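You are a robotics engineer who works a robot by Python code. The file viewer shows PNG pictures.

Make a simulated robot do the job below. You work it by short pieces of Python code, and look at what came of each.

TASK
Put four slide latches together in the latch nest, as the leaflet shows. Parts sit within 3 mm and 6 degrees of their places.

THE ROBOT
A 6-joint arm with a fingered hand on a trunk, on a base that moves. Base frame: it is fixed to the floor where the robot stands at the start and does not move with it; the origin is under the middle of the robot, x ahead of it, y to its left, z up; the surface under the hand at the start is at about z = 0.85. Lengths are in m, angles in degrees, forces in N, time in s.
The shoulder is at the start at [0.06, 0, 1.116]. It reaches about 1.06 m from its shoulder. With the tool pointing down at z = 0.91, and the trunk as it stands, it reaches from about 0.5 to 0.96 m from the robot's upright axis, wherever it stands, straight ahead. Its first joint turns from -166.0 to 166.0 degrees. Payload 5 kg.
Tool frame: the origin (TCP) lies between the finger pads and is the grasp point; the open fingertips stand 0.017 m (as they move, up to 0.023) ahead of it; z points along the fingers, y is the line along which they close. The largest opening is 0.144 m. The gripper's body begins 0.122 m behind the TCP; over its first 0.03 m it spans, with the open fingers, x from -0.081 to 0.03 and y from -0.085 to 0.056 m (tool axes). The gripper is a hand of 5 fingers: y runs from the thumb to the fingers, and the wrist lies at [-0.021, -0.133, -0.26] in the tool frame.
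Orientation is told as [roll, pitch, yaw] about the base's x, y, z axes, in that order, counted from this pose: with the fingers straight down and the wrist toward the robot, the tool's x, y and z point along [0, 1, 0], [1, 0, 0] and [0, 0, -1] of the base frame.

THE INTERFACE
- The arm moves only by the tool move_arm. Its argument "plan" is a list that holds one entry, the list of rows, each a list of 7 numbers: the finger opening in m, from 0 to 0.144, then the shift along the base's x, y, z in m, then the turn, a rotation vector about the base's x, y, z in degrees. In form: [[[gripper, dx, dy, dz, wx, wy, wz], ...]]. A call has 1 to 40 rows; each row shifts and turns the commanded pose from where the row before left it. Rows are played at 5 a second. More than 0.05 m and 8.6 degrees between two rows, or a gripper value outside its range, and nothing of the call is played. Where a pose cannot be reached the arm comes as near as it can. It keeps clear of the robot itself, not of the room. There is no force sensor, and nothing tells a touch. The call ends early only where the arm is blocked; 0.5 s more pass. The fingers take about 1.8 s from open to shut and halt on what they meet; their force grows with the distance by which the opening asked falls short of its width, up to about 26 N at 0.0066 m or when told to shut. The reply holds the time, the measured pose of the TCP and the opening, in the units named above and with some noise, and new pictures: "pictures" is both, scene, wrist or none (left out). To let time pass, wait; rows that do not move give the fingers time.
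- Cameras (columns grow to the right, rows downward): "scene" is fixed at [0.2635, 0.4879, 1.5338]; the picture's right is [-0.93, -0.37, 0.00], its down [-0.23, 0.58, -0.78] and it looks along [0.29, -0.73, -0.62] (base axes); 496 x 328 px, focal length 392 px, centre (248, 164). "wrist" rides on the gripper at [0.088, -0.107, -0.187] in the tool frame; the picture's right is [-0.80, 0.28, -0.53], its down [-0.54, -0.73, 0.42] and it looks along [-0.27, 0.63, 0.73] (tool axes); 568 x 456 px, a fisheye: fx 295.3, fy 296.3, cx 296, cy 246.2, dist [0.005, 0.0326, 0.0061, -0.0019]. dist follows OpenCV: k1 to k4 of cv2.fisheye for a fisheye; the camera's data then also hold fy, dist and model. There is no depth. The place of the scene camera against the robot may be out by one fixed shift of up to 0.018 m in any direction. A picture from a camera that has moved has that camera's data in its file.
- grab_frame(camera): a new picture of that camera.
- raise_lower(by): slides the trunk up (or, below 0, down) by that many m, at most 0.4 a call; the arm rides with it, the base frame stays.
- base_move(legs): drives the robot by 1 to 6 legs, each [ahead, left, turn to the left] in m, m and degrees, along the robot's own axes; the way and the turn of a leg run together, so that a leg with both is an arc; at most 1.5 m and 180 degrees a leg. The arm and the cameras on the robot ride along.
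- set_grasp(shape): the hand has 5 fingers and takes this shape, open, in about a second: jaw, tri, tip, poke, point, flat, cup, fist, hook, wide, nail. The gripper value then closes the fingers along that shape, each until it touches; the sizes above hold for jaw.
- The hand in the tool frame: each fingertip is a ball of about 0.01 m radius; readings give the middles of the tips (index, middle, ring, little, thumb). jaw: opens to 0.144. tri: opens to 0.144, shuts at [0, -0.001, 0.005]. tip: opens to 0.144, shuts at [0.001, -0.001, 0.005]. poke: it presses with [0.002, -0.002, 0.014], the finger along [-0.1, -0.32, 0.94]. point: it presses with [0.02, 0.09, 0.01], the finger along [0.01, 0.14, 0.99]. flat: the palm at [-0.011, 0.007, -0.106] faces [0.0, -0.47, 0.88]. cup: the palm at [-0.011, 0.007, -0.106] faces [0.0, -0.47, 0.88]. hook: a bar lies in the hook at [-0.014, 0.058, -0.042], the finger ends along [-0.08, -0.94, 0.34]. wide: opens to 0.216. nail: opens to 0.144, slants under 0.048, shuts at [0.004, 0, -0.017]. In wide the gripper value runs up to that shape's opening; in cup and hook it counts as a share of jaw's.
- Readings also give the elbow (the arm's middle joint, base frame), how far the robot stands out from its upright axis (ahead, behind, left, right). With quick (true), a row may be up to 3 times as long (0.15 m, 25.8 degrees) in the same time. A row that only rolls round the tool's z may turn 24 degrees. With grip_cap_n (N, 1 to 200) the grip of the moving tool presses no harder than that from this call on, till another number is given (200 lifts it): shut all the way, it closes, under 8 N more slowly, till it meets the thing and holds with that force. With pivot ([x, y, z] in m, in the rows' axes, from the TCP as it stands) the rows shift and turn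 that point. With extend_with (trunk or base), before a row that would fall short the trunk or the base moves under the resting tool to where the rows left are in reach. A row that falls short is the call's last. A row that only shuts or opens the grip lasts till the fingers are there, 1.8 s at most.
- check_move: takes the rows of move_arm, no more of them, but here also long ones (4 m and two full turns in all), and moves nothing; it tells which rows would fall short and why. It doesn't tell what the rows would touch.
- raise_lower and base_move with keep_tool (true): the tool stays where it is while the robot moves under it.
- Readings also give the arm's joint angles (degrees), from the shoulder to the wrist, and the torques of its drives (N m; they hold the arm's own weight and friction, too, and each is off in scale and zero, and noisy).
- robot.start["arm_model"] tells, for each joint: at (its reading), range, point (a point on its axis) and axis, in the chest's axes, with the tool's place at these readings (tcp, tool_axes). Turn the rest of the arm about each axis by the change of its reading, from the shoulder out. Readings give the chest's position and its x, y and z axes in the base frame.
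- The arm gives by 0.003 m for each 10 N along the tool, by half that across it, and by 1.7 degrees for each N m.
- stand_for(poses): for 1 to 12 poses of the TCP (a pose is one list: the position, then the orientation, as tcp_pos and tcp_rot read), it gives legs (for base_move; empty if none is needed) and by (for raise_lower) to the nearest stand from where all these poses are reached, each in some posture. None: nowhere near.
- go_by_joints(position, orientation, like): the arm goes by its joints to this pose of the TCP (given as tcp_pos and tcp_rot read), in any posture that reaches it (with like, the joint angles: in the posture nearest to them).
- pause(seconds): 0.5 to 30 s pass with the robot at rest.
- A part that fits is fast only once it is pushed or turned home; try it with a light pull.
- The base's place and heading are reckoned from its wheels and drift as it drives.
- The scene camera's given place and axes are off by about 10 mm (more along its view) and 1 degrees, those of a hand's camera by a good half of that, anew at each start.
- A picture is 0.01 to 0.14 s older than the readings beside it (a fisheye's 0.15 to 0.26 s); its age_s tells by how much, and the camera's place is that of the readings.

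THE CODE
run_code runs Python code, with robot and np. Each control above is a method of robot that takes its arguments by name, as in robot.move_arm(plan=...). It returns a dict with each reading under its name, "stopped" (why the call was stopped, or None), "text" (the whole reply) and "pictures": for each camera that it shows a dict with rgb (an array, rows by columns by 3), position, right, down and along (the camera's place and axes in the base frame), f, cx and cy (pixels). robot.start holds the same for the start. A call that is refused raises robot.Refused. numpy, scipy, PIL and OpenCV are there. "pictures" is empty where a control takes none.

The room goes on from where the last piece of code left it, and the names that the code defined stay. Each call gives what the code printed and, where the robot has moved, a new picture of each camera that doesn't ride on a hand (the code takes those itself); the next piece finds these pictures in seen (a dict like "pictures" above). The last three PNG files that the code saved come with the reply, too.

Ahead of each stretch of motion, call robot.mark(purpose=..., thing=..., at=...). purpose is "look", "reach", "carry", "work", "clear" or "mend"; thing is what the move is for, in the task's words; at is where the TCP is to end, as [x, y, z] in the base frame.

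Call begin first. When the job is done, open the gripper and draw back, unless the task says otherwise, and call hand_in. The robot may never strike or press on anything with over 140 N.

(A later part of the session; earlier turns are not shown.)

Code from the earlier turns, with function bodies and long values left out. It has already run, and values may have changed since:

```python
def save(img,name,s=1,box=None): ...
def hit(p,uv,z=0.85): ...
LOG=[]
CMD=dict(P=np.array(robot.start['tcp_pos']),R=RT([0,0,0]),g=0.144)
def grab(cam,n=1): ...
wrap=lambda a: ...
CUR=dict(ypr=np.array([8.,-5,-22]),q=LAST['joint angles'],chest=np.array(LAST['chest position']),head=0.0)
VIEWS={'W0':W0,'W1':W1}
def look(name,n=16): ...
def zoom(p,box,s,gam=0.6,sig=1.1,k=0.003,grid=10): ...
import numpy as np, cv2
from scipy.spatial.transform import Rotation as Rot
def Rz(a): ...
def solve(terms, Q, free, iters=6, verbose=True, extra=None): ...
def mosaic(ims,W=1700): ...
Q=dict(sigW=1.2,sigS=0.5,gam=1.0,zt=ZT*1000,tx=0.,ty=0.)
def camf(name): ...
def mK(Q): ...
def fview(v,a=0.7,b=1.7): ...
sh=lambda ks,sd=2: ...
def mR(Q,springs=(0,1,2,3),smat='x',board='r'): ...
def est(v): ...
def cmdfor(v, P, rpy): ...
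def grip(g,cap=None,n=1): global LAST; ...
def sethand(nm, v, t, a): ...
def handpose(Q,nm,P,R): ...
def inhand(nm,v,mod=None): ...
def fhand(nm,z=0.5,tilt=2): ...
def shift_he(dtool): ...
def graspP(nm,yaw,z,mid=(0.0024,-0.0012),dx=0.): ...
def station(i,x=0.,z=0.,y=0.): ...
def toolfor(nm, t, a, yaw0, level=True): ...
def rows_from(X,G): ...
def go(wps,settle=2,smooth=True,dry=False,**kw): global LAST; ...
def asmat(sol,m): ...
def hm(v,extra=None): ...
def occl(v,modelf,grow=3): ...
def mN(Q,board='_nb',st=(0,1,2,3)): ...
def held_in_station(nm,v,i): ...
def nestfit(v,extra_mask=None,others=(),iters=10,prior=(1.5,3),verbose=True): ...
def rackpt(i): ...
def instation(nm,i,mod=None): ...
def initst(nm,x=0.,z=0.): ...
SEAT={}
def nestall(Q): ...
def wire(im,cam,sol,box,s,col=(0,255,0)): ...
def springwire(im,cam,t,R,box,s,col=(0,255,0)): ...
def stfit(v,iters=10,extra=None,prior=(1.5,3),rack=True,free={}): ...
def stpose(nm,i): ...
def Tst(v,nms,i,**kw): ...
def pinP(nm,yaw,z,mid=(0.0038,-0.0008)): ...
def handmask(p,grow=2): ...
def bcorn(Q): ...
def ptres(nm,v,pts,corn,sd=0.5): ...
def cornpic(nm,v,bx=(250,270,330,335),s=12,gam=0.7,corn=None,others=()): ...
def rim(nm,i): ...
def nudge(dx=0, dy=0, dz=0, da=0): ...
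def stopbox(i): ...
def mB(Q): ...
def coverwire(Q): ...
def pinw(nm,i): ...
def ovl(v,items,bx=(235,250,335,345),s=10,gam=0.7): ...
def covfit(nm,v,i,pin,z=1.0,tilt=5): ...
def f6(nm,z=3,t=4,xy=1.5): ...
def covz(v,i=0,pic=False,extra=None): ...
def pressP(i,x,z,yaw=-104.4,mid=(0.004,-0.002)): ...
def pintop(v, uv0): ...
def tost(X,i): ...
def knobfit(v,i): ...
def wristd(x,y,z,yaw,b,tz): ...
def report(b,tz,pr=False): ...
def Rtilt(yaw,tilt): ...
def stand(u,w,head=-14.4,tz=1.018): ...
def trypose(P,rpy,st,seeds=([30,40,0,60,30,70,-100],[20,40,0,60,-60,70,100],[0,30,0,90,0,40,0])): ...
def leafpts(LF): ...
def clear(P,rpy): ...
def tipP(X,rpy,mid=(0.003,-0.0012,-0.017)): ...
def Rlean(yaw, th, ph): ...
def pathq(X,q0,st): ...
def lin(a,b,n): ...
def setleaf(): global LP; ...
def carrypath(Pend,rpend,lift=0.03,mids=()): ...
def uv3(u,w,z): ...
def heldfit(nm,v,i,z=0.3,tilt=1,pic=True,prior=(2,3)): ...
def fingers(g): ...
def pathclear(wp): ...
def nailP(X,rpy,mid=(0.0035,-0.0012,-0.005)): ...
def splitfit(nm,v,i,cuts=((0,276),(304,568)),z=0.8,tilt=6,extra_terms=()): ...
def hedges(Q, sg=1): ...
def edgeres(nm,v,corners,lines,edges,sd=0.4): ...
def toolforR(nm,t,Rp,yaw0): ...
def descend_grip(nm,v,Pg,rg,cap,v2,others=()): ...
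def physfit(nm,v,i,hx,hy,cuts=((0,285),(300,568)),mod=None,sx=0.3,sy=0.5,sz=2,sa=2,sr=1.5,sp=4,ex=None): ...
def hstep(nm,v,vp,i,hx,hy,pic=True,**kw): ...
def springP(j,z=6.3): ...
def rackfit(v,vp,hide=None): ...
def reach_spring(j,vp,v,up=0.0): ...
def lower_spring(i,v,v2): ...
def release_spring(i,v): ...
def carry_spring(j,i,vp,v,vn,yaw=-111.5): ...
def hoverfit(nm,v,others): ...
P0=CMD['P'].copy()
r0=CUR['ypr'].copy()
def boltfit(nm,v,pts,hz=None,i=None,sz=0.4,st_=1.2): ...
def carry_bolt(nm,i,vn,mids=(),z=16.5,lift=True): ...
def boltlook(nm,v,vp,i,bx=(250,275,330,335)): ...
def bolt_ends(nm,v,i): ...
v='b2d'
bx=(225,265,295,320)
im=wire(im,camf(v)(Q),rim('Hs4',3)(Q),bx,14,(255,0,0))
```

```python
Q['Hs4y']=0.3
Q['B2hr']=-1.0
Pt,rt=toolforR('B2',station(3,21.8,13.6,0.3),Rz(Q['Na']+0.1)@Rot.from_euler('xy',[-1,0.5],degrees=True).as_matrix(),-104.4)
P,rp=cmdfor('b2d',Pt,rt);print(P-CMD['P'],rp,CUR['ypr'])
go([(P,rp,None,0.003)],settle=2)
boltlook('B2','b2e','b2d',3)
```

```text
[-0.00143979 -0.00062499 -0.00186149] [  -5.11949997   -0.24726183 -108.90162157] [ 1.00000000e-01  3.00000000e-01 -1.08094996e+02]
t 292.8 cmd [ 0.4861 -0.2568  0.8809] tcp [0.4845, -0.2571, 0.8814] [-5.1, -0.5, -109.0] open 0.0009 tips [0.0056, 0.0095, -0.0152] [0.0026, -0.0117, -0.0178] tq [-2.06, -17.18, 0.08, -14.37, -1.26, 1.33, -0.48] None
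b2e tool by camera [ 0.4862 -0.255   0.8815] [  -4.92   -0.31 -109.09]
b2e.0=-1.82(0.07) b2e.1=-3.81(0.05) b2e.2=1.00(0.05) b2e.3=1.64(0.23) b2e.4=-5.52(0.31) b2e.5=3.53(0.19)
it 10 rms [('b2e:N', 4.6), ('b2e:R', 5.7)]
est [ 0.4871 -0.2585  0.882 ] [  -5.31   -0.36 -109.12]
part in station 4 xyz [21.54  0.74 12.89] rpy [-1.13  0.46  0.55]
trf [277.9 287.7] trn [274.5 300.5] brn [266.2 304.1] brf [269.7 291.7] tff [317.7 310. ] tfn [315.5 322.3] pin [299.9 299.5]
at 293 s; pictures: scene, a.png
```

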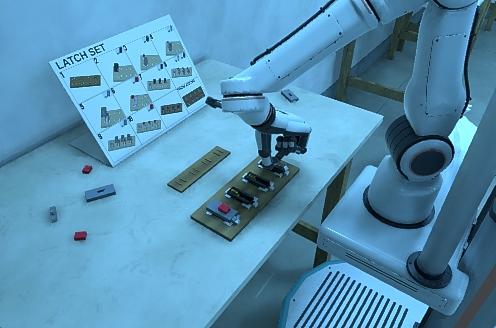

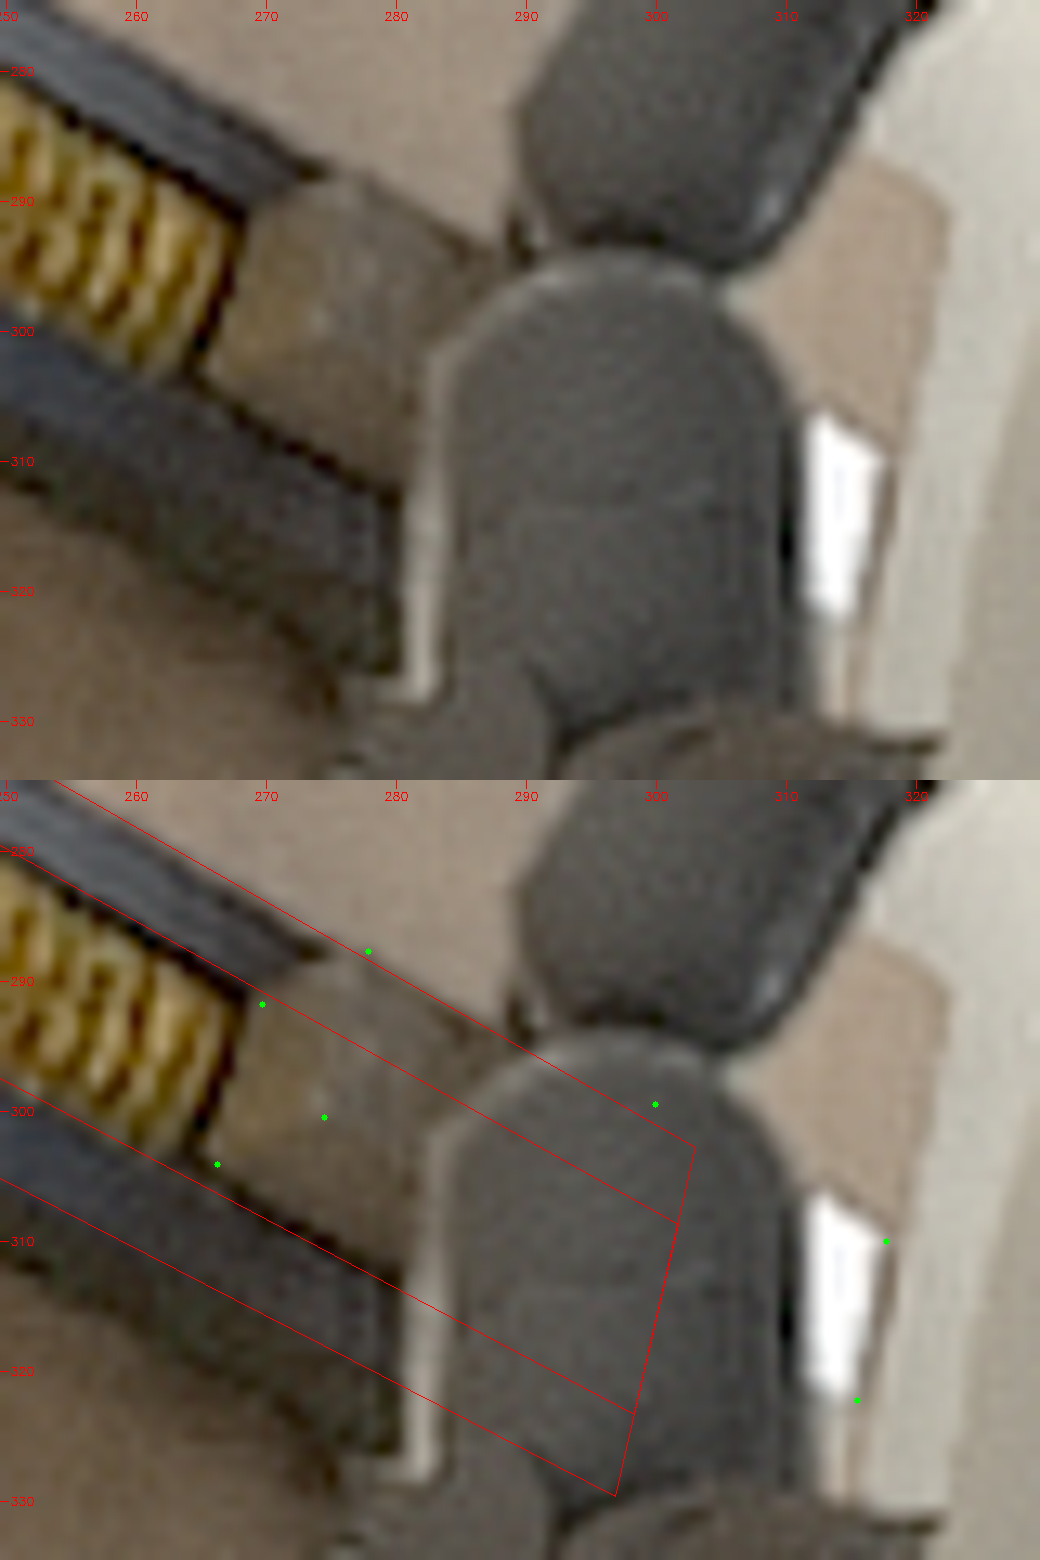

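```python
def bolt_slide(nm,v,v2,i,xt=16.7,zt=10.6):
    d,e=held_in_station(nm,v,i);dy=Q['Hs%dy'%(i+1)]-d[1]
    go([(*nudge(0,dy,(zt-d[2])*0.4),None,0.002),(*nudge(0,dy,zt-d[2]),None,0.002),(*nudge(xt-d[0],dy,zt-d[2]),None,0.002)],settle=2)
    boltlook(nm,v2,v,i,(240,270,330,335))
bolt_slide('B2','b2e','b2f',3)
```

```text
part in station 4 xyz [21.54  0.74 12.89] rpy [-1.13  0.46  0.55]
t 294.7 cmd [ 0.4909 -0.2575  0.8786] tcp [0.491, -0.2581, 0.8786] [-5.1, -0.5, -108.9] open 0.0003 tips [0.0056, 0.0095, -0.0152] [0.0026, -0.0117, -0.0178] tq [-1.74, -17.37, -0.5, -14.8, -1.31, 1.41, -0.42] None
b2f tool by camera [ 0.4903 -0.257   0.879 ] [  -4.8    -0.27 -109.04]
b2f.0=-1.69(0.06) b2f.1=-2.86(0.05) b2f.2=0.34(0.04) b2f.3=1.64(0.21) b2f.4=-5.22(0.30) b2f.5=3.06(0.18)
it 10 rms [('b2f:N', 4.1), ('b2f:R', 5.6)]
est [ 0.4913 -0.2593  0.8796] [  -5.15   -0.31 -109.09]
part in station 4 xyz [17.24  0.52 10.49] rpy [-1.16  0.62  0.58]
trf [277.9 287.7] trn [274.5 300.5] brn [266.2 304.1] brf [269.7 291.7] tff [317.7 310. ] tfn [315.5 322.3] pin [299.9 299.5]
at 295 s; pictures: scene, a.png
```

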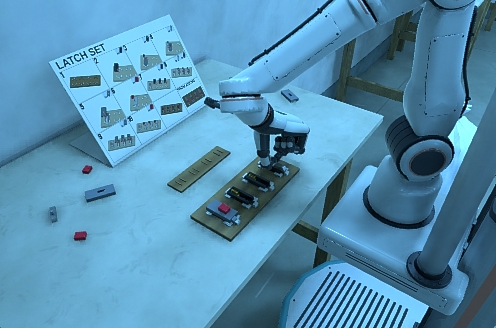

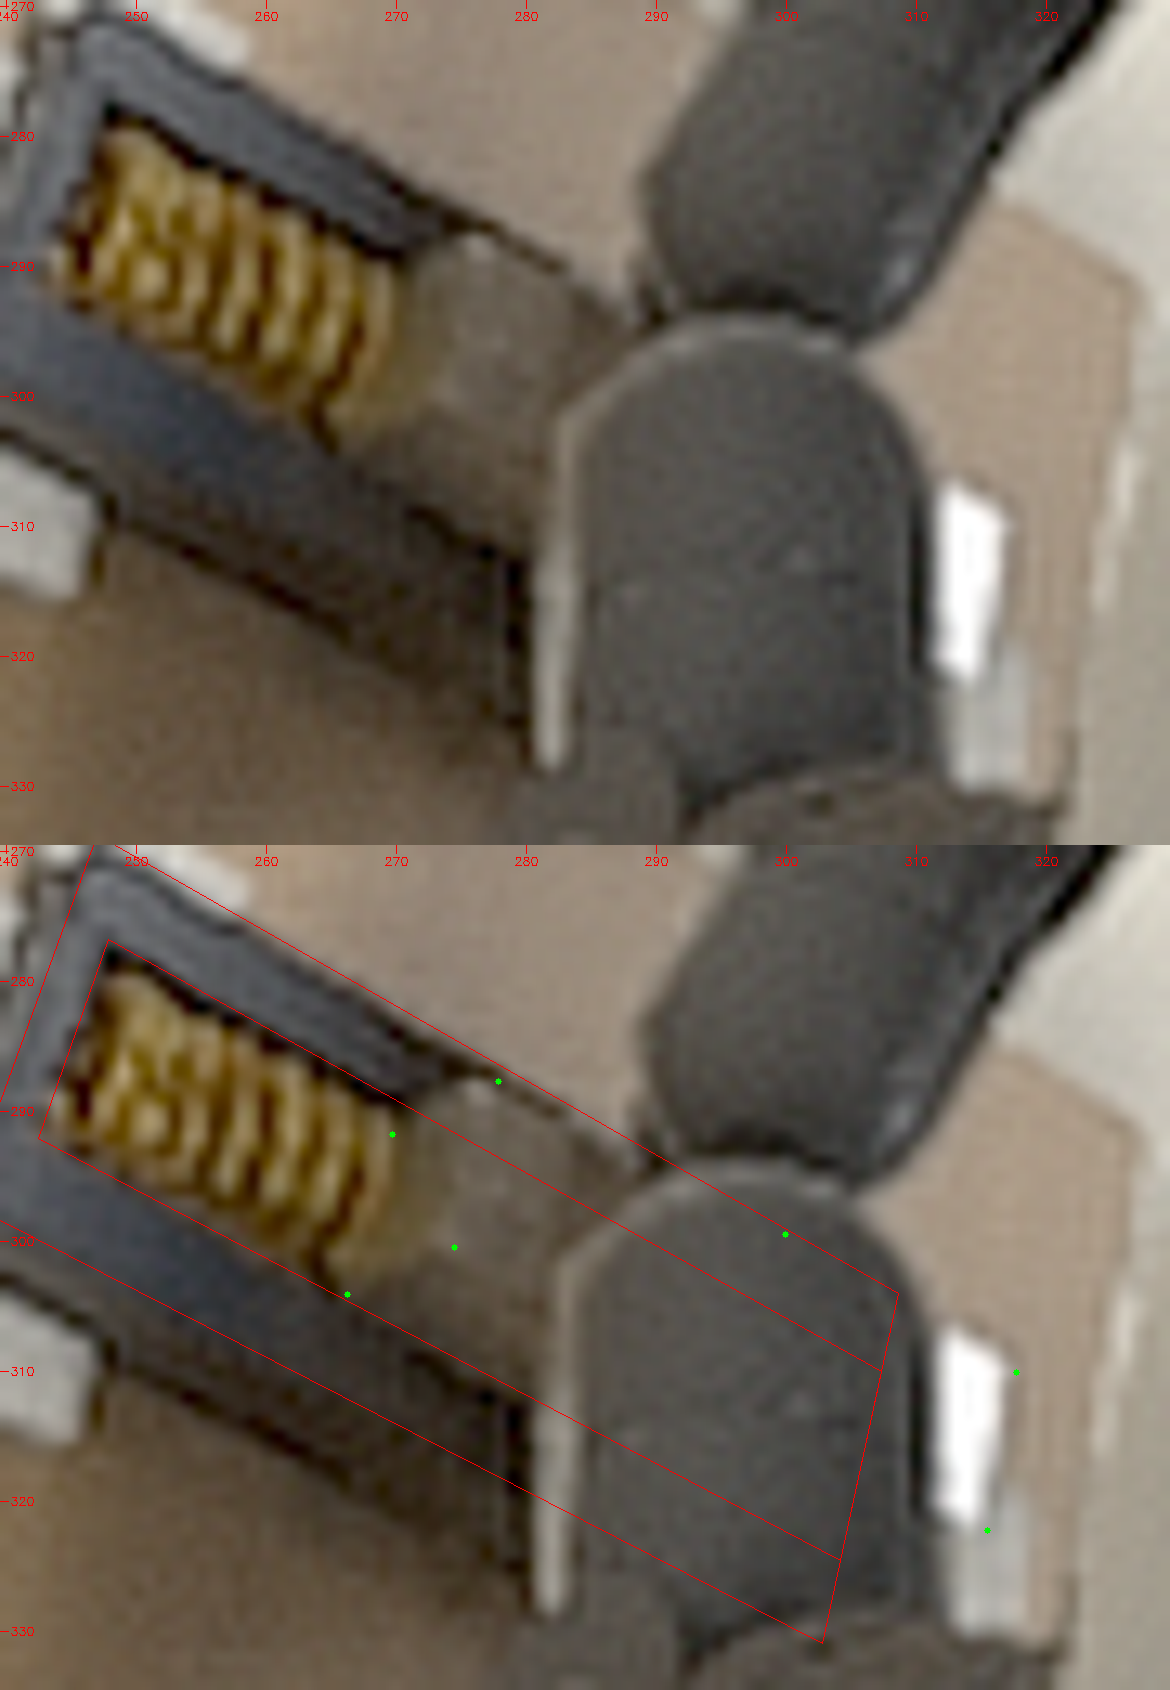

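```python
def bolt_down(nm,v,v2,i,xt=16.6,zt=3.6):
    d,e=held_in_station(nm,v,i);dy=0.6*(Q['Hs%dy'%(i+1)]-d[1])
    go([(*nudge(xt-d[0],dy,-0.3),None,0.002),(*nudge(xt-d[0],dy,zt-d[2]),None,0.0024)],settle=2)
    boltlook(nm,v2,v,i,(240,270,330,335))
bolt_down('B2','b2f','b2g',3)
```

```text
part in station 4 xyz [17.24  0.52 10.49] rpy [-1.16  0.62  0.58]
t 296.4 cmd [ 0.4915 -0.2576  0.8717] tcp [0.4902, -0.2572, 0.8728] [-5.1, -0.5, -108.9] open 0.0003 tips [0.0056, 0.0095, -0.0152] [0.0026, -0.0117, -0.0178] tq [-1.76, -16.28, -0.44, -13.86, -0.99, 1.36, -0.46] None
b2g tool by camera [ 0.4905 -0.2569  0.873 ] [  -4.88   -0.3  -109.05]
b2g.0=-1.80(0.06) b2g.1=-3.13(0.04) b2g.2=-0.03(0.04) b2g.3=1.66(0.19) b2g.4=-4.05(0.28) b2g.5=2.95(0.17)
it 8 rms [('b2g:N', 4.0), ('b2g:R', 5.8)]
est [ 0.492  -0.2592  0.8737] [  -5.18   -0.31 -109.08]
part in station 4 xyz [16.51  0.25  4.64] rpy [-1.17  0.59  0.59]
trf [277.9 287.7] trn [274.5 300.5] brn [266.2 304.1] brf [269.7 291.7] tff [317.7 310. ] tfn [315.5 322.3] pin [299.9 299.5]
at 296 s; pictures: scene, a.png
```

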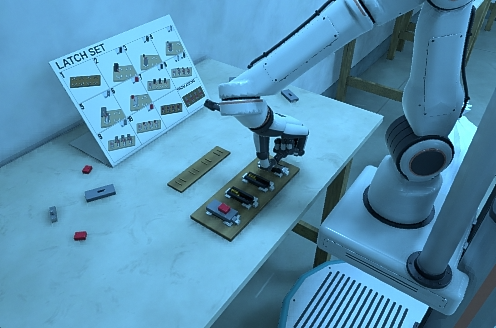

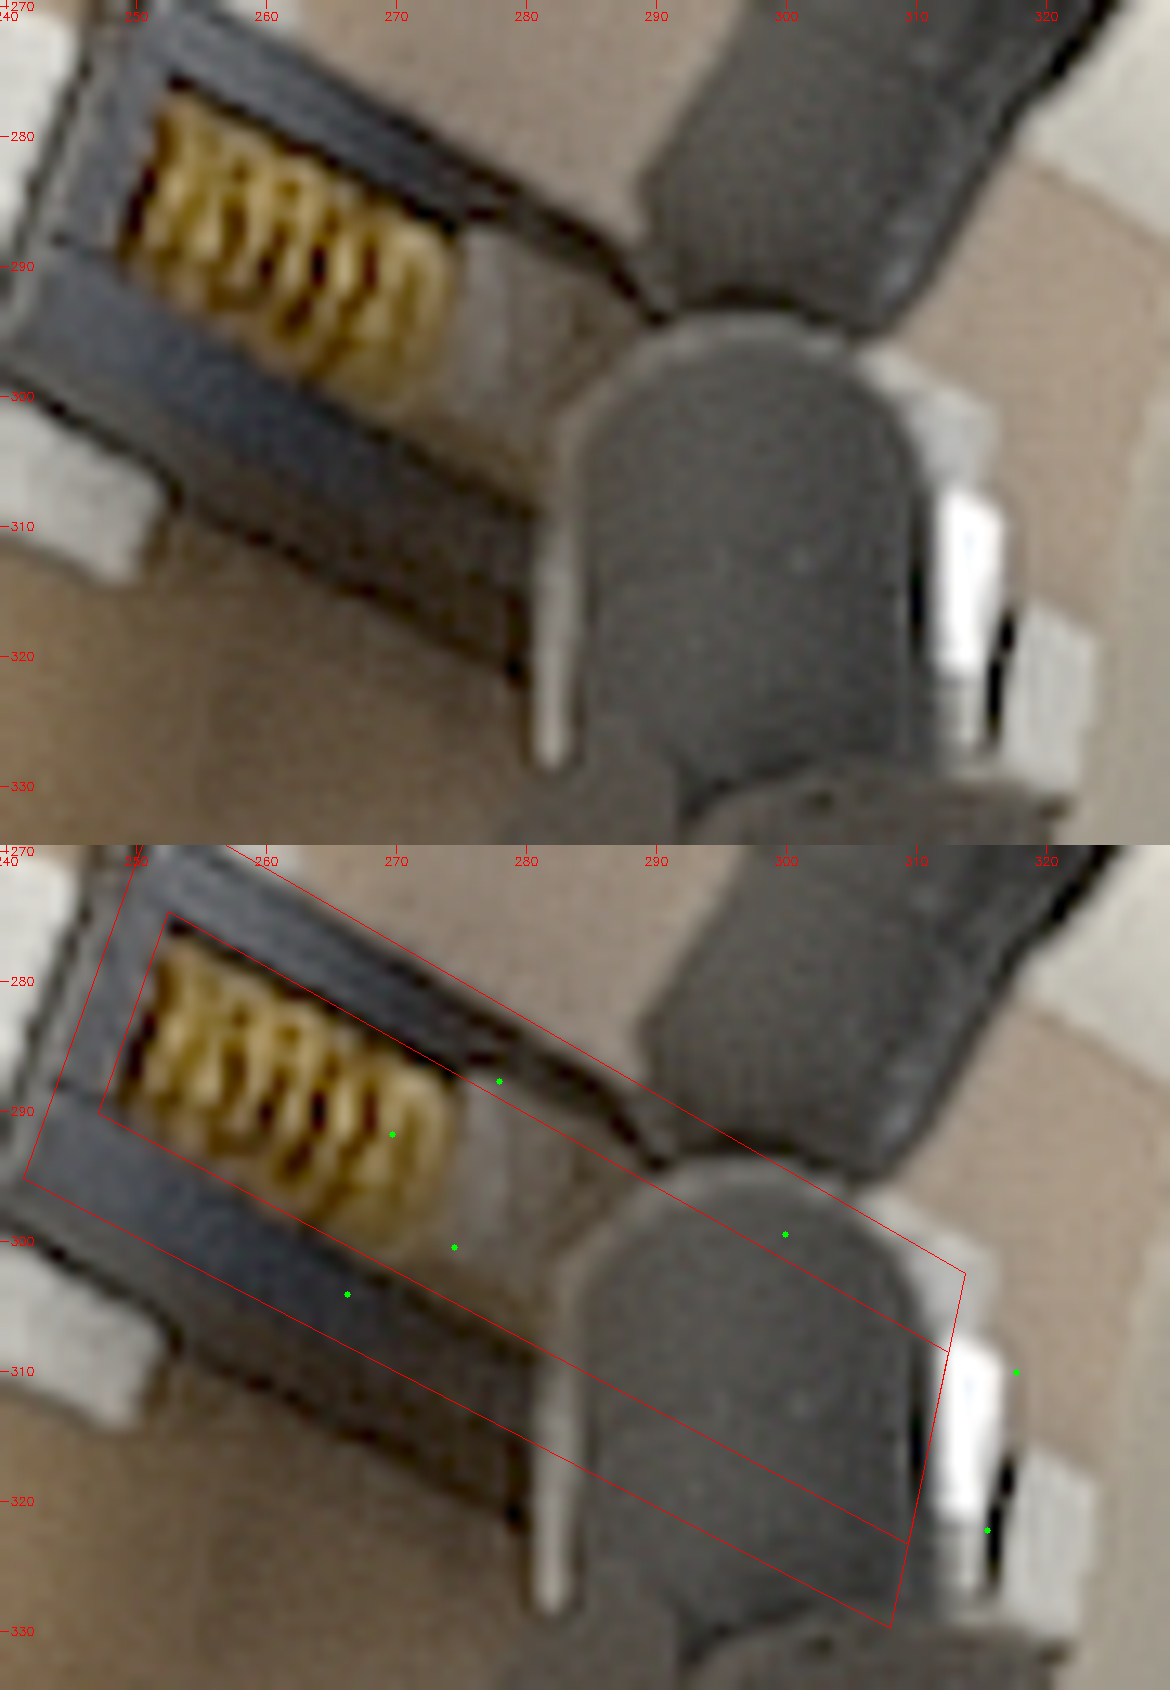

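```python
def release_bolt(i,g=0.016):
    robot.mark(purpose='clear',thing='bolt for latch %d'%(i+1),at=[float(x) for x in CMD['P']+[0,0,0.02]])
    grip(g);n='Bs%d'%(i+1);initst(n,17.0,3.3);Q[n+'y']=Q['Hs%dy'%(i+1)];SEAT[n]=i;Q['Ss%dx'%(i+1)]=-17.5
release_bolt(3,0.018)
yaw=wrap(Q['B1a']+90);Pg=pinP('B1',yaw,0.8573,(0.0045,-0.0012))+[0.002,0,-0.002]
robot.mark(purpose='reach',thing='bolt for latch 3',at=[float(x) for x in Pg])
P0=CMD['P'].copy();r0=CUR['ypr'].copy()
wp=[(P0+[0,0,0.016],r0,None,0.008),(P0+[0.02,-0.025,0.034],[-3,0,-107],None,0.03),(Pg+[-0.02,0.025,0.04],[0,0,yaw],None,0.04),(Pg+[0,0,0.022],[0,0,yaw],None,0.02)]
go(wp,settle=3)
b1=[Q['B1'+k] for k in 'xya']
im=hoverfit('B1','b1a',('K1','C3','C4'));print(b1)
VIEWS['Sg']=grab('scene',12);bx=(235,145,305,200)
s_=zoom(VIEWS['Sg'],bx,10,0.6,0.7,0.02,10)
save(mosaic([im,wire(s_,camf('Sg')(Q),pinw('Bs4',3)(Q),bx,10)],1400),'a.png')
```

```text
t 298.1 tcp [0.4901, -0.2572, 0.8726] [-5.1, -0.5, -108.9] open 0.0181 tips [0.0037, 0.0197, -0.0148] [0.0031, -0.0213, -0.017] tq [-1.81, -16.82, -0.57, -14.69, -1.19, 1.5, -0.51]
t 302.4 cmd [ 0.671  -0.4884  0.8773] tcp [0.6684, -0.4886, 0.8767] [-0.3, -0.4, -98.5] open 0.0183 tips [0.0037, 0.0197, -0.0148] [0.0031, -0.0213, -0.017] tq [-1.26, -26.33, -0.52, -16.53, -1.93, 0.5, -0.44] None
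b1a tool by camera [ 0.6692 -0.4885  0.8767] [-7.000e-02 -4.500e-01 -9.835e+01]
b1a.0=1.12(0.15) b1a.1=-0.94(0.13) b1a.2=-0.16(0.11) b1a.3=3.03(0.43) b1a.4=-0.12(0.44) b1a.5=1.15(0.36)
it 12 rms [('b1a:B1', 4.7), ('b1a:K1', 5.3), ('b1a:C3', -1.0), ('b1a:C4', 6.6)]
[ 0.6684 -0.4887  0.8777] [ -0.16  -0.29 -98.4 ]
B1x=664.96(0.23) B1y=-487.13(0.46) B1a=174.10(1.70)
it 10 rms [('b1a:B1', 4.8)]
[np.float64(665.0222368641893), np.float64(-486.65401579389277), np.float64(172.11013107673315)]
at 302 s; pictures: scene, a.png
```

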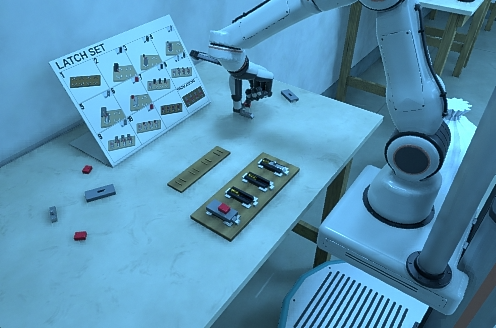

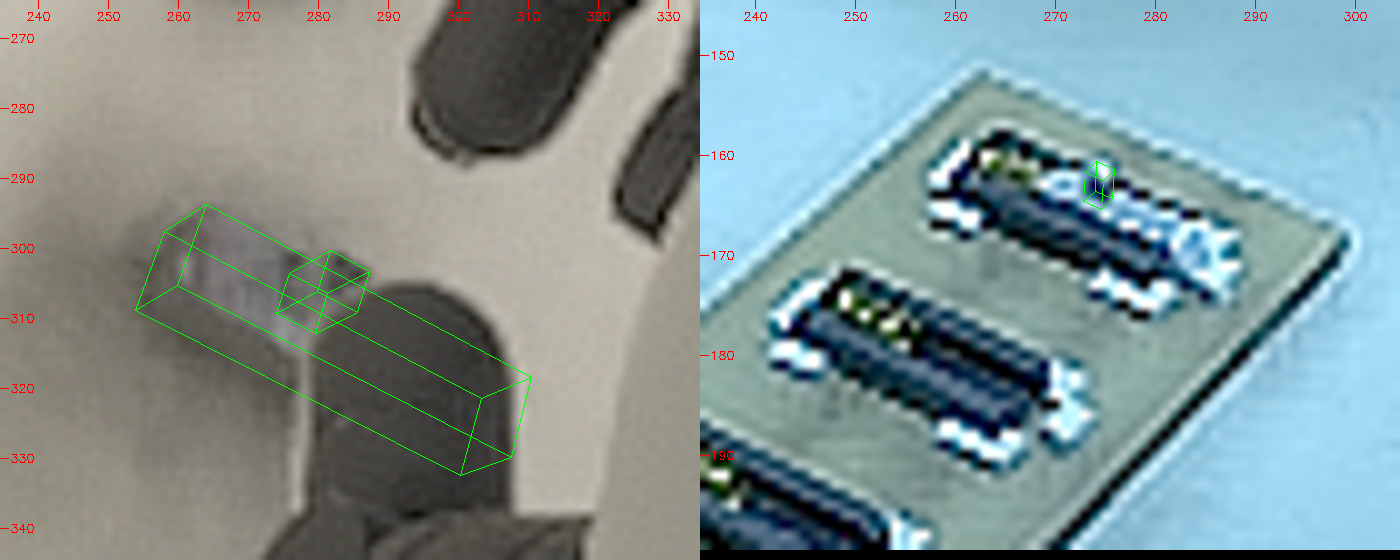

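```python
Q['B1x'],Q['B1y'],Q['B1a']=665.0,-486.8,172.2
yaw=wrap(Q['B1a']+90)
descend_grip('B1','b1a',pinP('B1',yaw,0.8566,(0.0056,-0.0012)),[0,0,yaw],10,'b1b',('K1','C4'))
sethand('B1','b1b',[Q['B1x'],Q['B1y'],850],Q['B1a']);print([round(Q['B1h'+k],2) for k in 'xyzrpa'])
bx=(258,278,328,332)
save(mosaic([ovl('b1b',[],bx,10,0.7),cornpic('B1','b1b',bx,10,0.7,bcorn)],1400),'a.png')
```

```text
t 303.7 cmd [ 0.6704 -0.4881  0.8562] tcp [0.6682, -0.488, 0.856] [-0.3, -0.4, -98.5] open 0.0183 tips [0.0037, 0.0197, -0.0148] [0.0031, -0.0213, -0.017] tq [-0.79, -26.85, 0.15, -15.99, -1.75, 0.56, -0.56] None
t 305.2 tcp [0.6683, -0.488, 0.856] [-0.3, -0.4, -98.5] open 0.0008 tips [0.0046, 0.0091, -0.016] [0.0027, -0.0129, -0.0176] tq [-1.3, -25.65, -1.18, -17.06, -1.79, 0.64, -0.5]
b1b tool by camera [ 0.6699 -0.4879  0.858 ] [ -0.1   -0.37 -98.4 ]
b1b.0=1.01(0.22) b1b.1=1.66(0.12) b1b.2=-0.37(0.14) b1b.3=-1.75(0.38) b1b.4=-0.47(0.77) b1b.5=-0.32(0.49)
it 10 rms [('b1b:K1', 5.1), ('b1b:C4', 6.5)]
est [ 0.6686 -0.4869  0.8583] [-8.000e-02 -4.700e-01 -9.837e+01] wanted [ 0.6678 -0.4884  0.8566]
[0.31, -3.56, -8.31, -0.47, 0.08, -89.43]
trf [276.3 283.9] trn [271.8 295.9] brn [265.  300.2] brf [269.5 288.6] tff [318.  308.7] tfn [314.8 320.6] pin [297.2 295.7]
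at 305 s; pictures: scene, a.png
```

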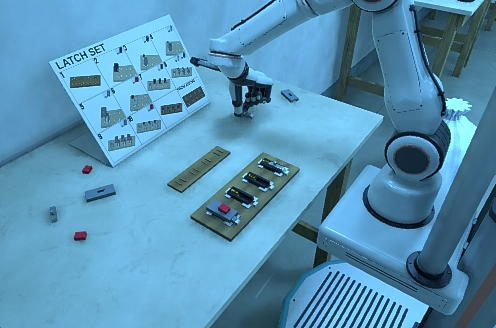

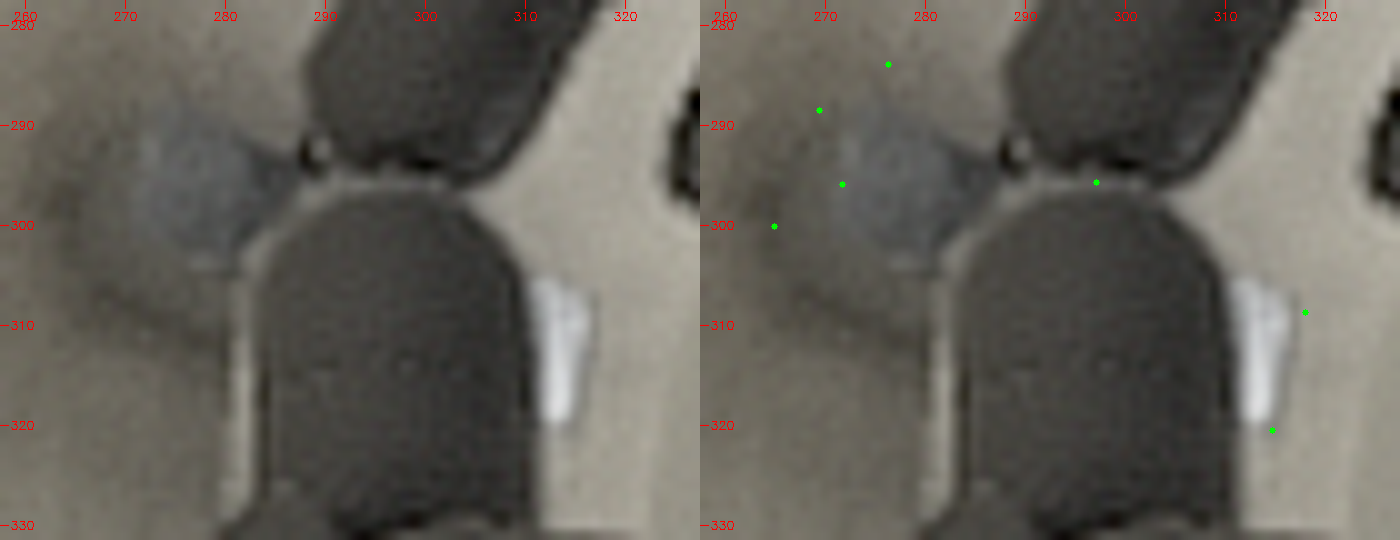

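```python
boltfit('B1','b1b',dict(trf=(275,287.3),trn=(271.5,299.5),tff=(316.7,308.7),tfn=(314.4,320.6)),-8.0)
robot.mark(purpose='carry',thing='bolt for latch 3',at=[float(x) for x in station(2,14.7,10.6)])
carry_bolt('B1',2,'s3c',[(station(3,5,50,40),[0,0,-105])],z=17)
boltlook('B1','b1c','s3c',2,(240,270,330,335))
```

```text
B1hx=-1.35(0.50) B1hy=-3.10(0.34) B1hz=-8.14(0.39) B1ha=-84.88(0.67) B1hr=-0.80(1.93) B1hp=1.52(0.84)
it 3 rms []
res [-0.3 -0.4 -0.3  0.1  0.4 -0.1  0.4  0.3]
t 310.2 cmd [ 0.5025 -0.1878  0.8837] tcp [0.5013, -0.1879, 0.8848] [0.0, 0.2, -109.5] open 0.0 tips [0.0052, 0.0066, -0.0157] [0.0037, -0.0122, -0.0178] tq [-1.08, -17.47, -0.54, -15.6, -0.97, 1.32, -0.47] None
b1c tool by camera [ 0.5018 -0.1857  0.8841] [ 7.0000e-02  2.7000e-01 -1.0954e+02]
b1c.0=-0.45(0.06) b1c.1=-3.61(0.05) b1c.2=-0.63(0.04) b1c.3=-0.71(0.20) b1c.4=-5.17(0.26) b1c.5=1.13(0.16)
it 10 rms [('b1c:N', 5.9), ('b1c:R', 5.9)]
est [ 0.5024 -0.1886  0.8865] [-1.7000e-01  9.0000e-02 -1.0959e+02]
part in station 3 xyz [22.05 -0.62 17.38] rpy [-0.91  1.36 -0.09]
trf [274.7 286.9] trn [271.2 299.6] brn [264.  303.7] brf [267.6 291.4] tff [317.1 308.6] tfn [314.7 320.9] pin [296.7 298. ]
at 310 s; pictures: scene, a.png
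```

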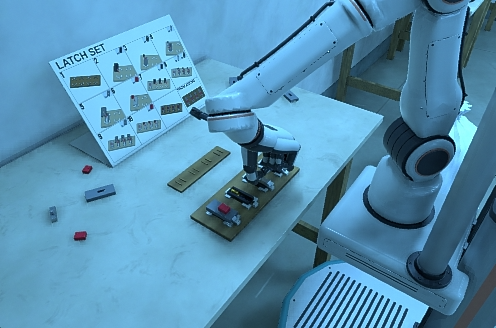

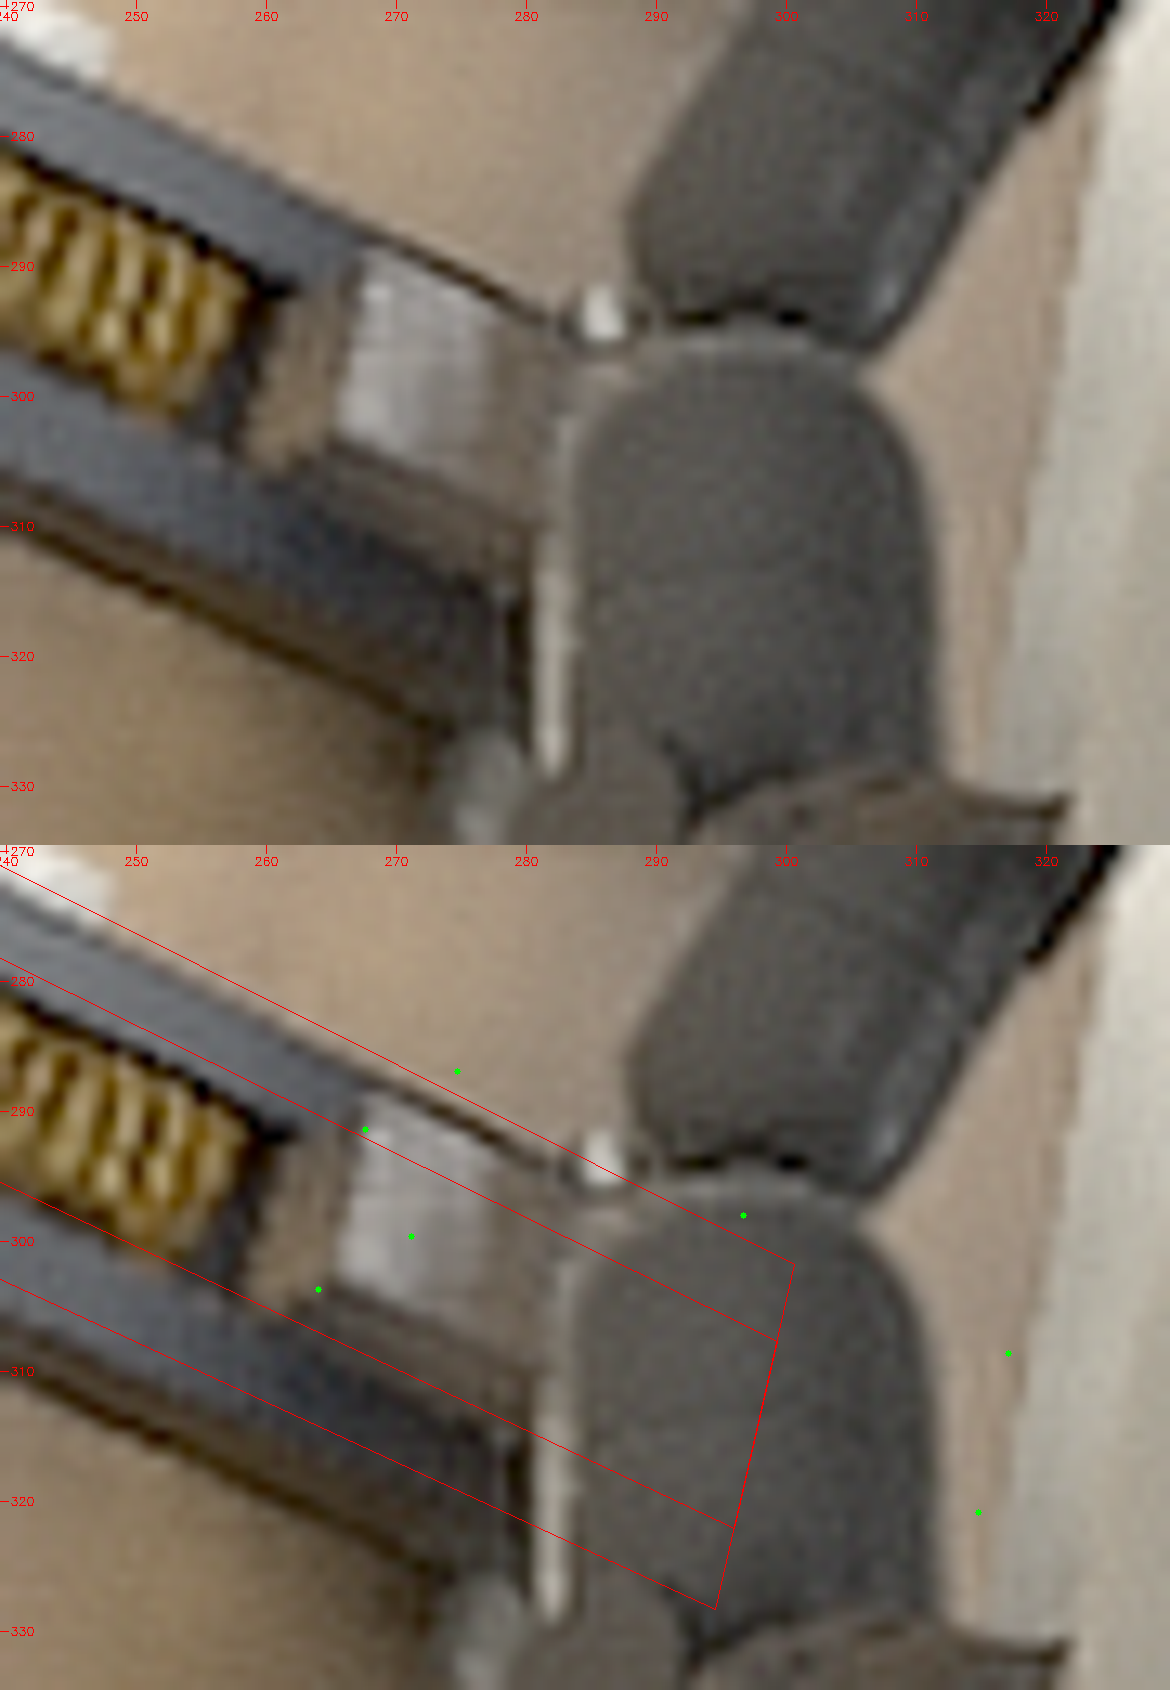

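```python
VIEWS['Sh']=grab('scene',20);v='b1c';c=camf(v)(Q)
for nm_,uv in(('trf',(267.5,288.8)),('trn',(265.5,302.6)),('brn',(258.3,306)),('spot',(286,293.5))):
    print(nm_,[np.round(tost(hit(c,np.array(uv),0.861+z*1e-3),2),1).tolist() for z in(8,12,15,18,21,24,28)])
bx=(230,155,290,205);s_=zoom(VIEWS['Sh'],bx,12,0.55,0.7,0.02,10)
initst('Bs3',20,9.5)
save(np.hstack([s_,wire(wire(s_.copy(),camf('Sh')(Q),instation('Bs3',2)(Q),bx,12),camf('Sh')(Q),rim('Hs3',2)(Q),bx,12,(255,0,0))]),'a.png')
save(zoom(VIEWS[v],(215,255,345,365),10,0.55,1.0,0.001),'b.png')
```

```text
trf [[0.9, 12.5, 8.0], [-0.6, 10.3, 12.0], [-1.7, 8.7, 15.0], [-2.8, 7.1, 18.0], [-3.9, 5.4, 21.0], [-5.1, 3.8, 24.0], [-6.5, 1.6, 28.0]]
trn [[2.7, 0.1, 8.0], [1.2, -1.8, 12.0], [0.0, -3.3, 15.0], [-1.1, -4.8, 18.0], [-2.3, -6.2, 21.0], [-3.4, -7.7, 24.0], [-4.9, -9.6, 28.0]]
brn [[-2.4, -5.5, 8.0], [-3.9, -7.3, 12.0], [-4.9, -8.7, 15.0], [-6.0, -10.1, 18.0], [-7.1, -11.4, 21.0], [-8.1, -12.8, 24.0], [-9.6, -14.7, 28.0]]
spot [[18.5, 16.5, 8.0], [16.7, 14.2, 12.0], [15.3, 12.5, 15.0], [14.0, 10.9, 18.0], [12.6, 9.2, 21.0], [11.2, 7.5, 24.0], [9.4, 5.2, 28.0]]
at 310 s; pictures: a.png, b.png
```

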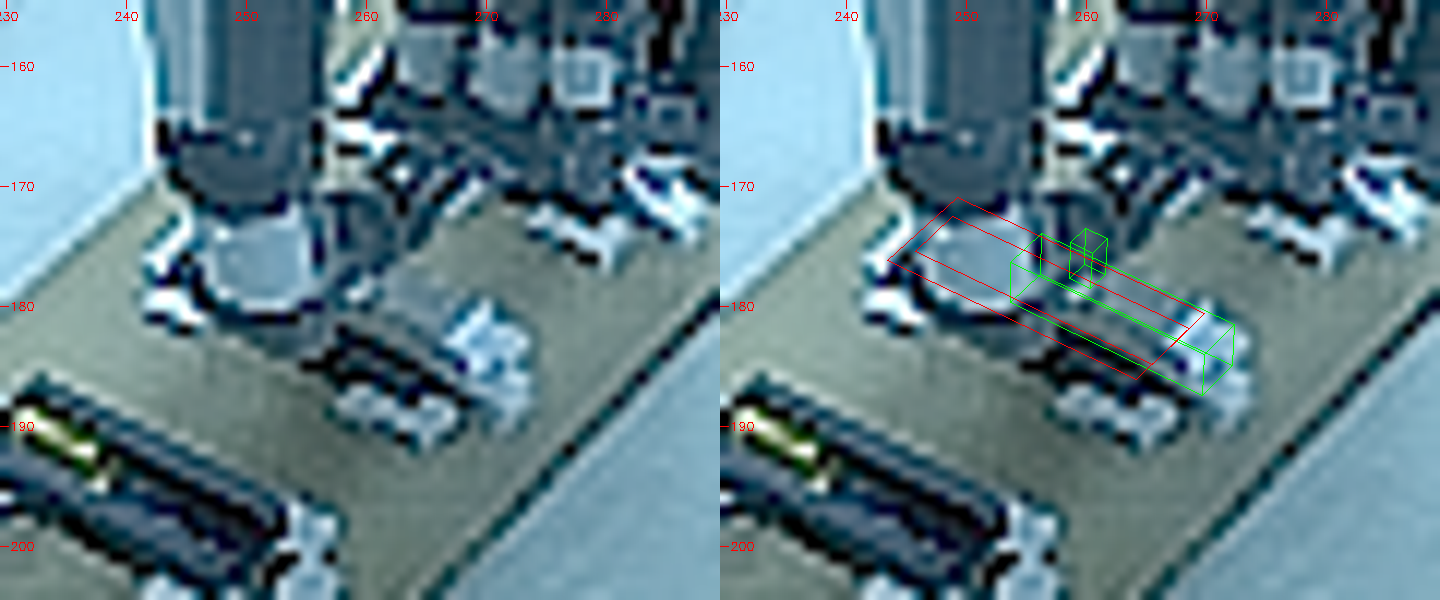

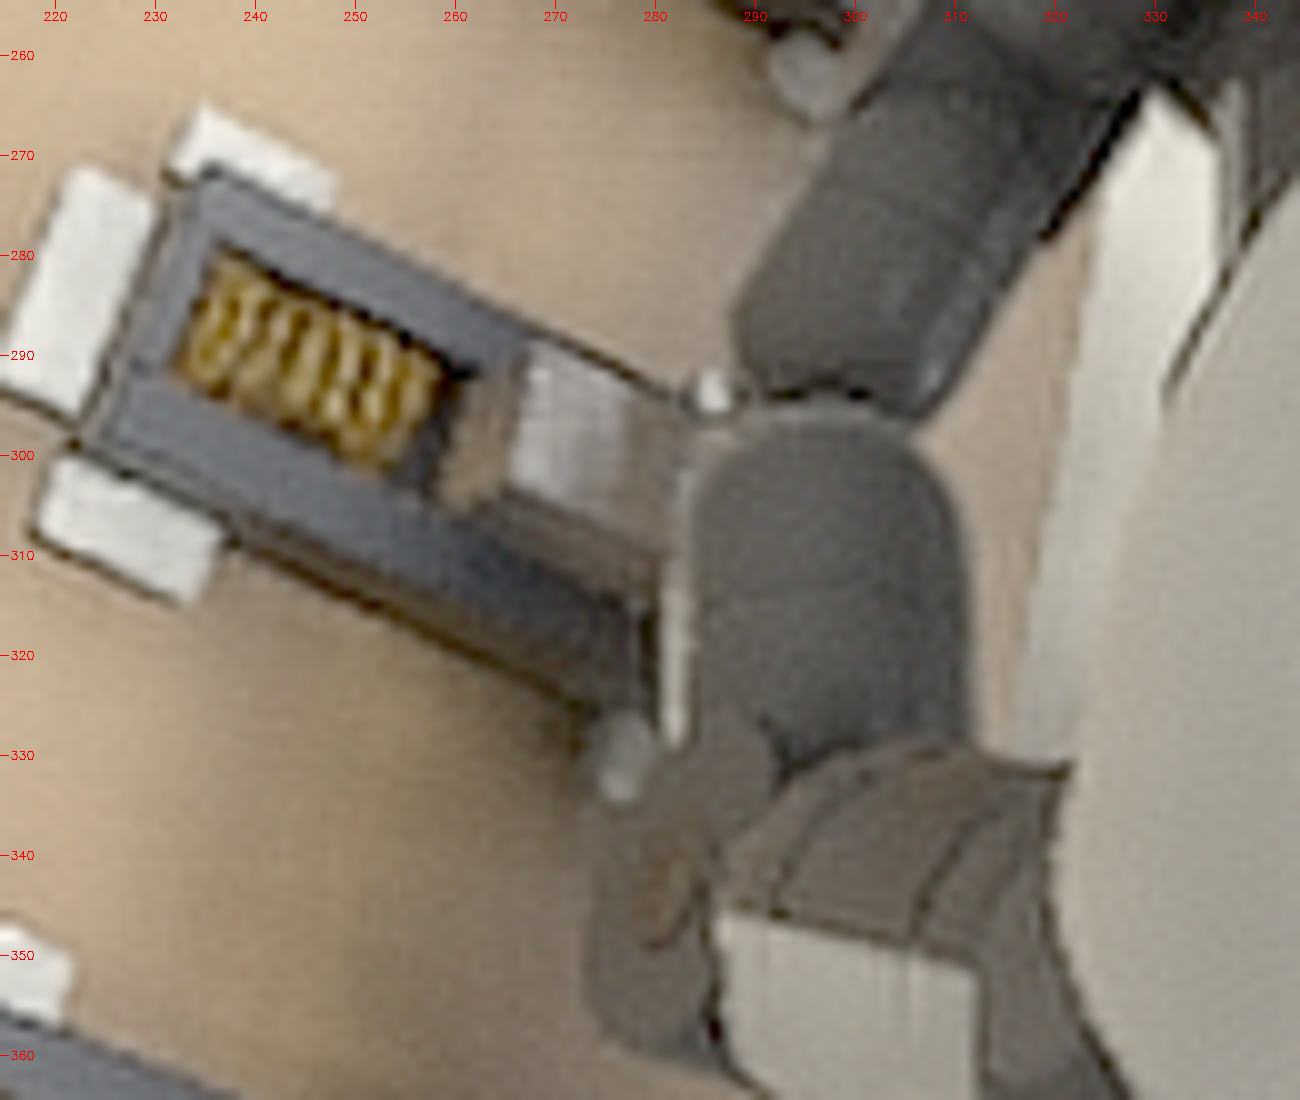

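```python
for r_ in LOG:
    if r_['opening']<0.0012 and r_['shape']=='nail': print(r_['time_s'],r_['opening'],r_['fingertips'][0],r_['fingertips'][4],r_['tcp_pos'])
ks=[k for k in VIEWS if VIEWS[k].get('read',{}).get('opening',1)<0.0005];print(ks)
save(mosaic([ovl(k,[],(272,278,322,318),9,0.5) for k in ks[:5]+['b1c']],1400),'a.png')
```

```text
114.7 0.0 [0.0053, 0.0065, -0.0159] [0.0025, -0.0107, -0.0175] [0.5585, -0.0598, 0.8773]
116.2 0.0 [0.006, 0.0058, -0.0173] [0.0036, -0.0097, -0.0186] [0.5576, -0.0599, 0.8726]
117.3 0.0 [0.0064, 0.0046, -0.0195] [0.0043, -0.009, -0.0201] [0.559, -0.061, 0.8704]
153.3 0.0001 [0.0049, 0.0079, -0.0152] [0.0036, -0.011, -0.0169] [0.5454, -0.0554, 0.8893]
155.0 0.0002 [0.0061, 0.0052, -0.0177] [0.0039, -0.0098, -0.0203] [0.545, -0.0573, 0.8828]
156.0 0.0001 [0.0059, 0.0046, -0.0177] [0.0037, -0.0102, -0.0193] [0.545, -0.0566, 0.8917]
291.7 0.0009 [0.0056, 0.0095, -0.0152] [0.0026, -0.0117, -0.0178] [0.4868, -0.255, 0.8829]
292.8 0.0009 [0.0056, 0.0095, -0.0152] [0.0026, -0.0117, -0.0178] [0.4845, -0.2571, 0.8814]
294.7 0.0003 [0.0056, 0.0095, -0.0152] [0.0026, -0.0117, -0.0178] [0.491, -0.2581, 0.8786]
296.4 0.0003 [0.0056, 0.0095, -0.0152] [0.0026, -0.0117, -0.0178] [0.4902, -0.2572, 0.8728]
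305.2 0.0008 [0.0046, 0.0091, -0.016] [0.0027, -0.0129, -0.0176] [0.6683, -0.488, 0.856]
310.2 0.0 [0.0052, 0.0066, -0.0157] [0.0037, -0.0122, -0.0178] [0.5013, -0.1879, 0.8848]
['h2d', 'c1i', 'c1j', 'c1k', 'b2f', 'b2g', 'b1c']
at 310 s; pictures: a.png
```

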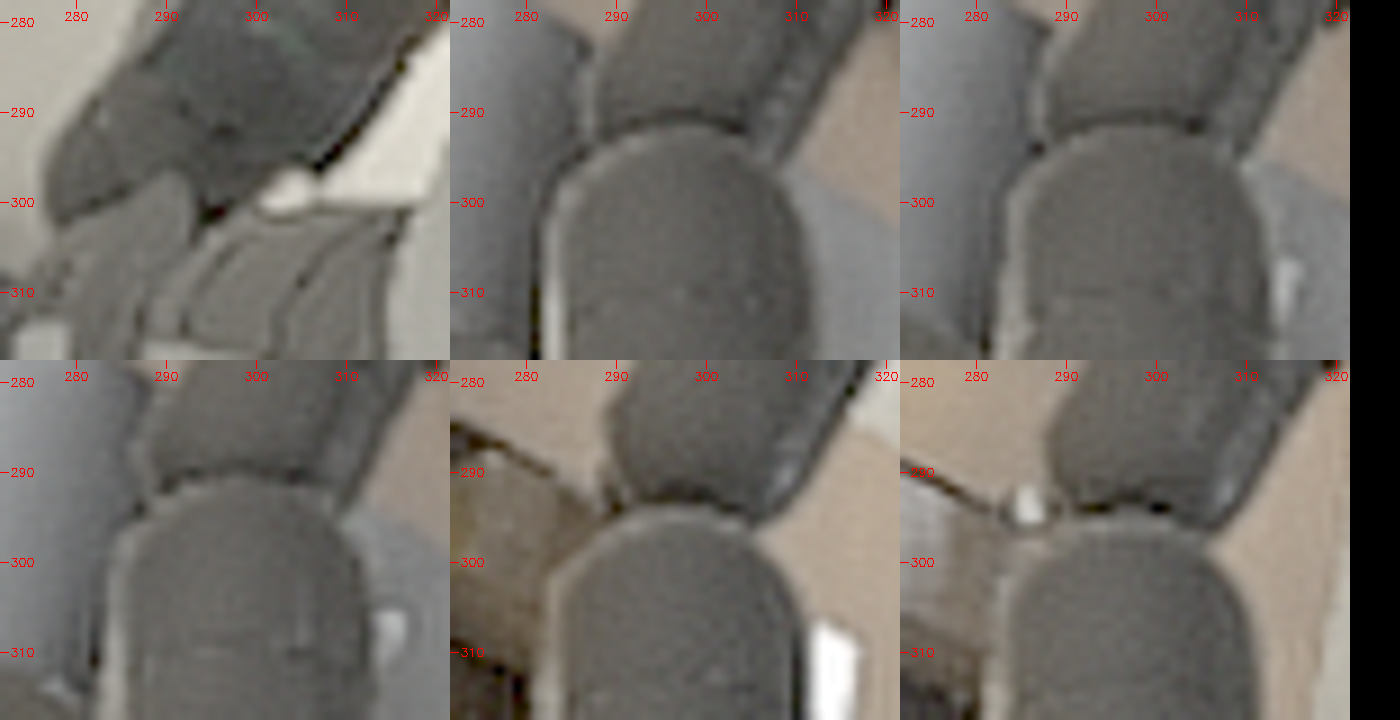

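```python
Q['Hs3y']=0.25
boltfit('B1','b1c',dict(trf=(267.8,289.3),trn=(265.3,302.6),brn=(258.3,306)),-13.2,2,sz=0.5,st_=2)
Q['B1ha']=-85.0;Q['B1hr']=0;Q['B1hp']=1.0
f=ptres('B1','b1c',dict(trf=(267.8,289.3),trn=(265.3,302.6),brn=(258.3,306)),bcorn)
solve([],Q,{'B1hx':(.3,None,5),'B1hy':(.3,None,5)},iters=5,extra=f);d,e=held_in_station('B1','b1c',2);bolt_ends('B1','b1c',2)
```

```text
B1hx=-1.03(1.25) B1hy=-0.75(0.64) B1hz=-13.20(0.50) B1ha=-80.34(2.63) B1hr=0.65(2.34) B1hp=0.72(1.61)
it 3 rms []
res [ 0.1  0.  -0.3 -0.1  0.2  0.1]
part in station 3 xyz [19.76 -0.1  12.31] rpy [0.53 0.57 4.45]
B1hx=-3.10(0.25) B1hy=-1.08(0.23)
it 2 rms []
part in station 3 xyz [19.9  -2.19 12.31] rpy [-0.11  0.84 -0.21]
rear bottom [-4.2 -2.1 12.7] nose bottom [44.  -2.3 12. ] housing [np.float64(0.48), 0.25, np.float64(0.13)]
at 310 s; pictures: none, as the robot has not moved
```

```python
robot.mark(purpose='mend',thing='bolt for latch 3, slipped in the nails',at=[float(x) for x in nudge(-3.4,2.3,-8.5)[0]])
go([(*nudge(0,2.3,0.2),None,0.003),(*nudge(-0.3,2.4,-1.8),None,0.003),(*nudge(-3.5,2.3,-2.0),None,0.002),(*nudge(-3.6,2.3,-8.3),None,0.0025)],settle=1,smooth=False)
boltlook('B1','b1d','b1c',2,(240,270,330,335))
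```

```text
t 311.9 cmd [ 0.5054 -0.1909  0.8754] tcp [0.5048, -0.1894, 0.8788] [0.1, 0.2, -109.5] open 0.0 tips [0.0052, 0.0066, -0.0157] [0.0037, -0.0122, -0.0178] tq [-0.28, -17.37, -0.28, -13.39, -0.89, 1.19, -0.52] None
b1d tool by camera [ 0.5049 -0.1889  0.8789] [   0.18    0.21 -109.5 ]
b1d.0=-2.42(0.06) b1d.1=-2.88(0.05) b1d.2=0.15(0.04) b1d.3=-0.02(0.21) b1d.4=-5.70(0.26) b1d.5=0.77(0.17)
it 10 rms [('b1d:N', 5.6), ('b1d:R', 6.0)]
est [ 0.5065 -0.1915  0.8795] [-8.0000e-02  4.0000e-02 -1.0961e+02]
part in station 3 xyz [15.19 -0.42  5.25] rpy [-0.05  0.92 -0.23]
trf [268.6 289.6] trn [264.7 302.3] brn [258.1 306. ] brf [261.9 293.8] tff [311.1 311. ] tfn [308.5 323.2] pin [290.  300.8]
at 312 s; pictures: scene, a.png
```

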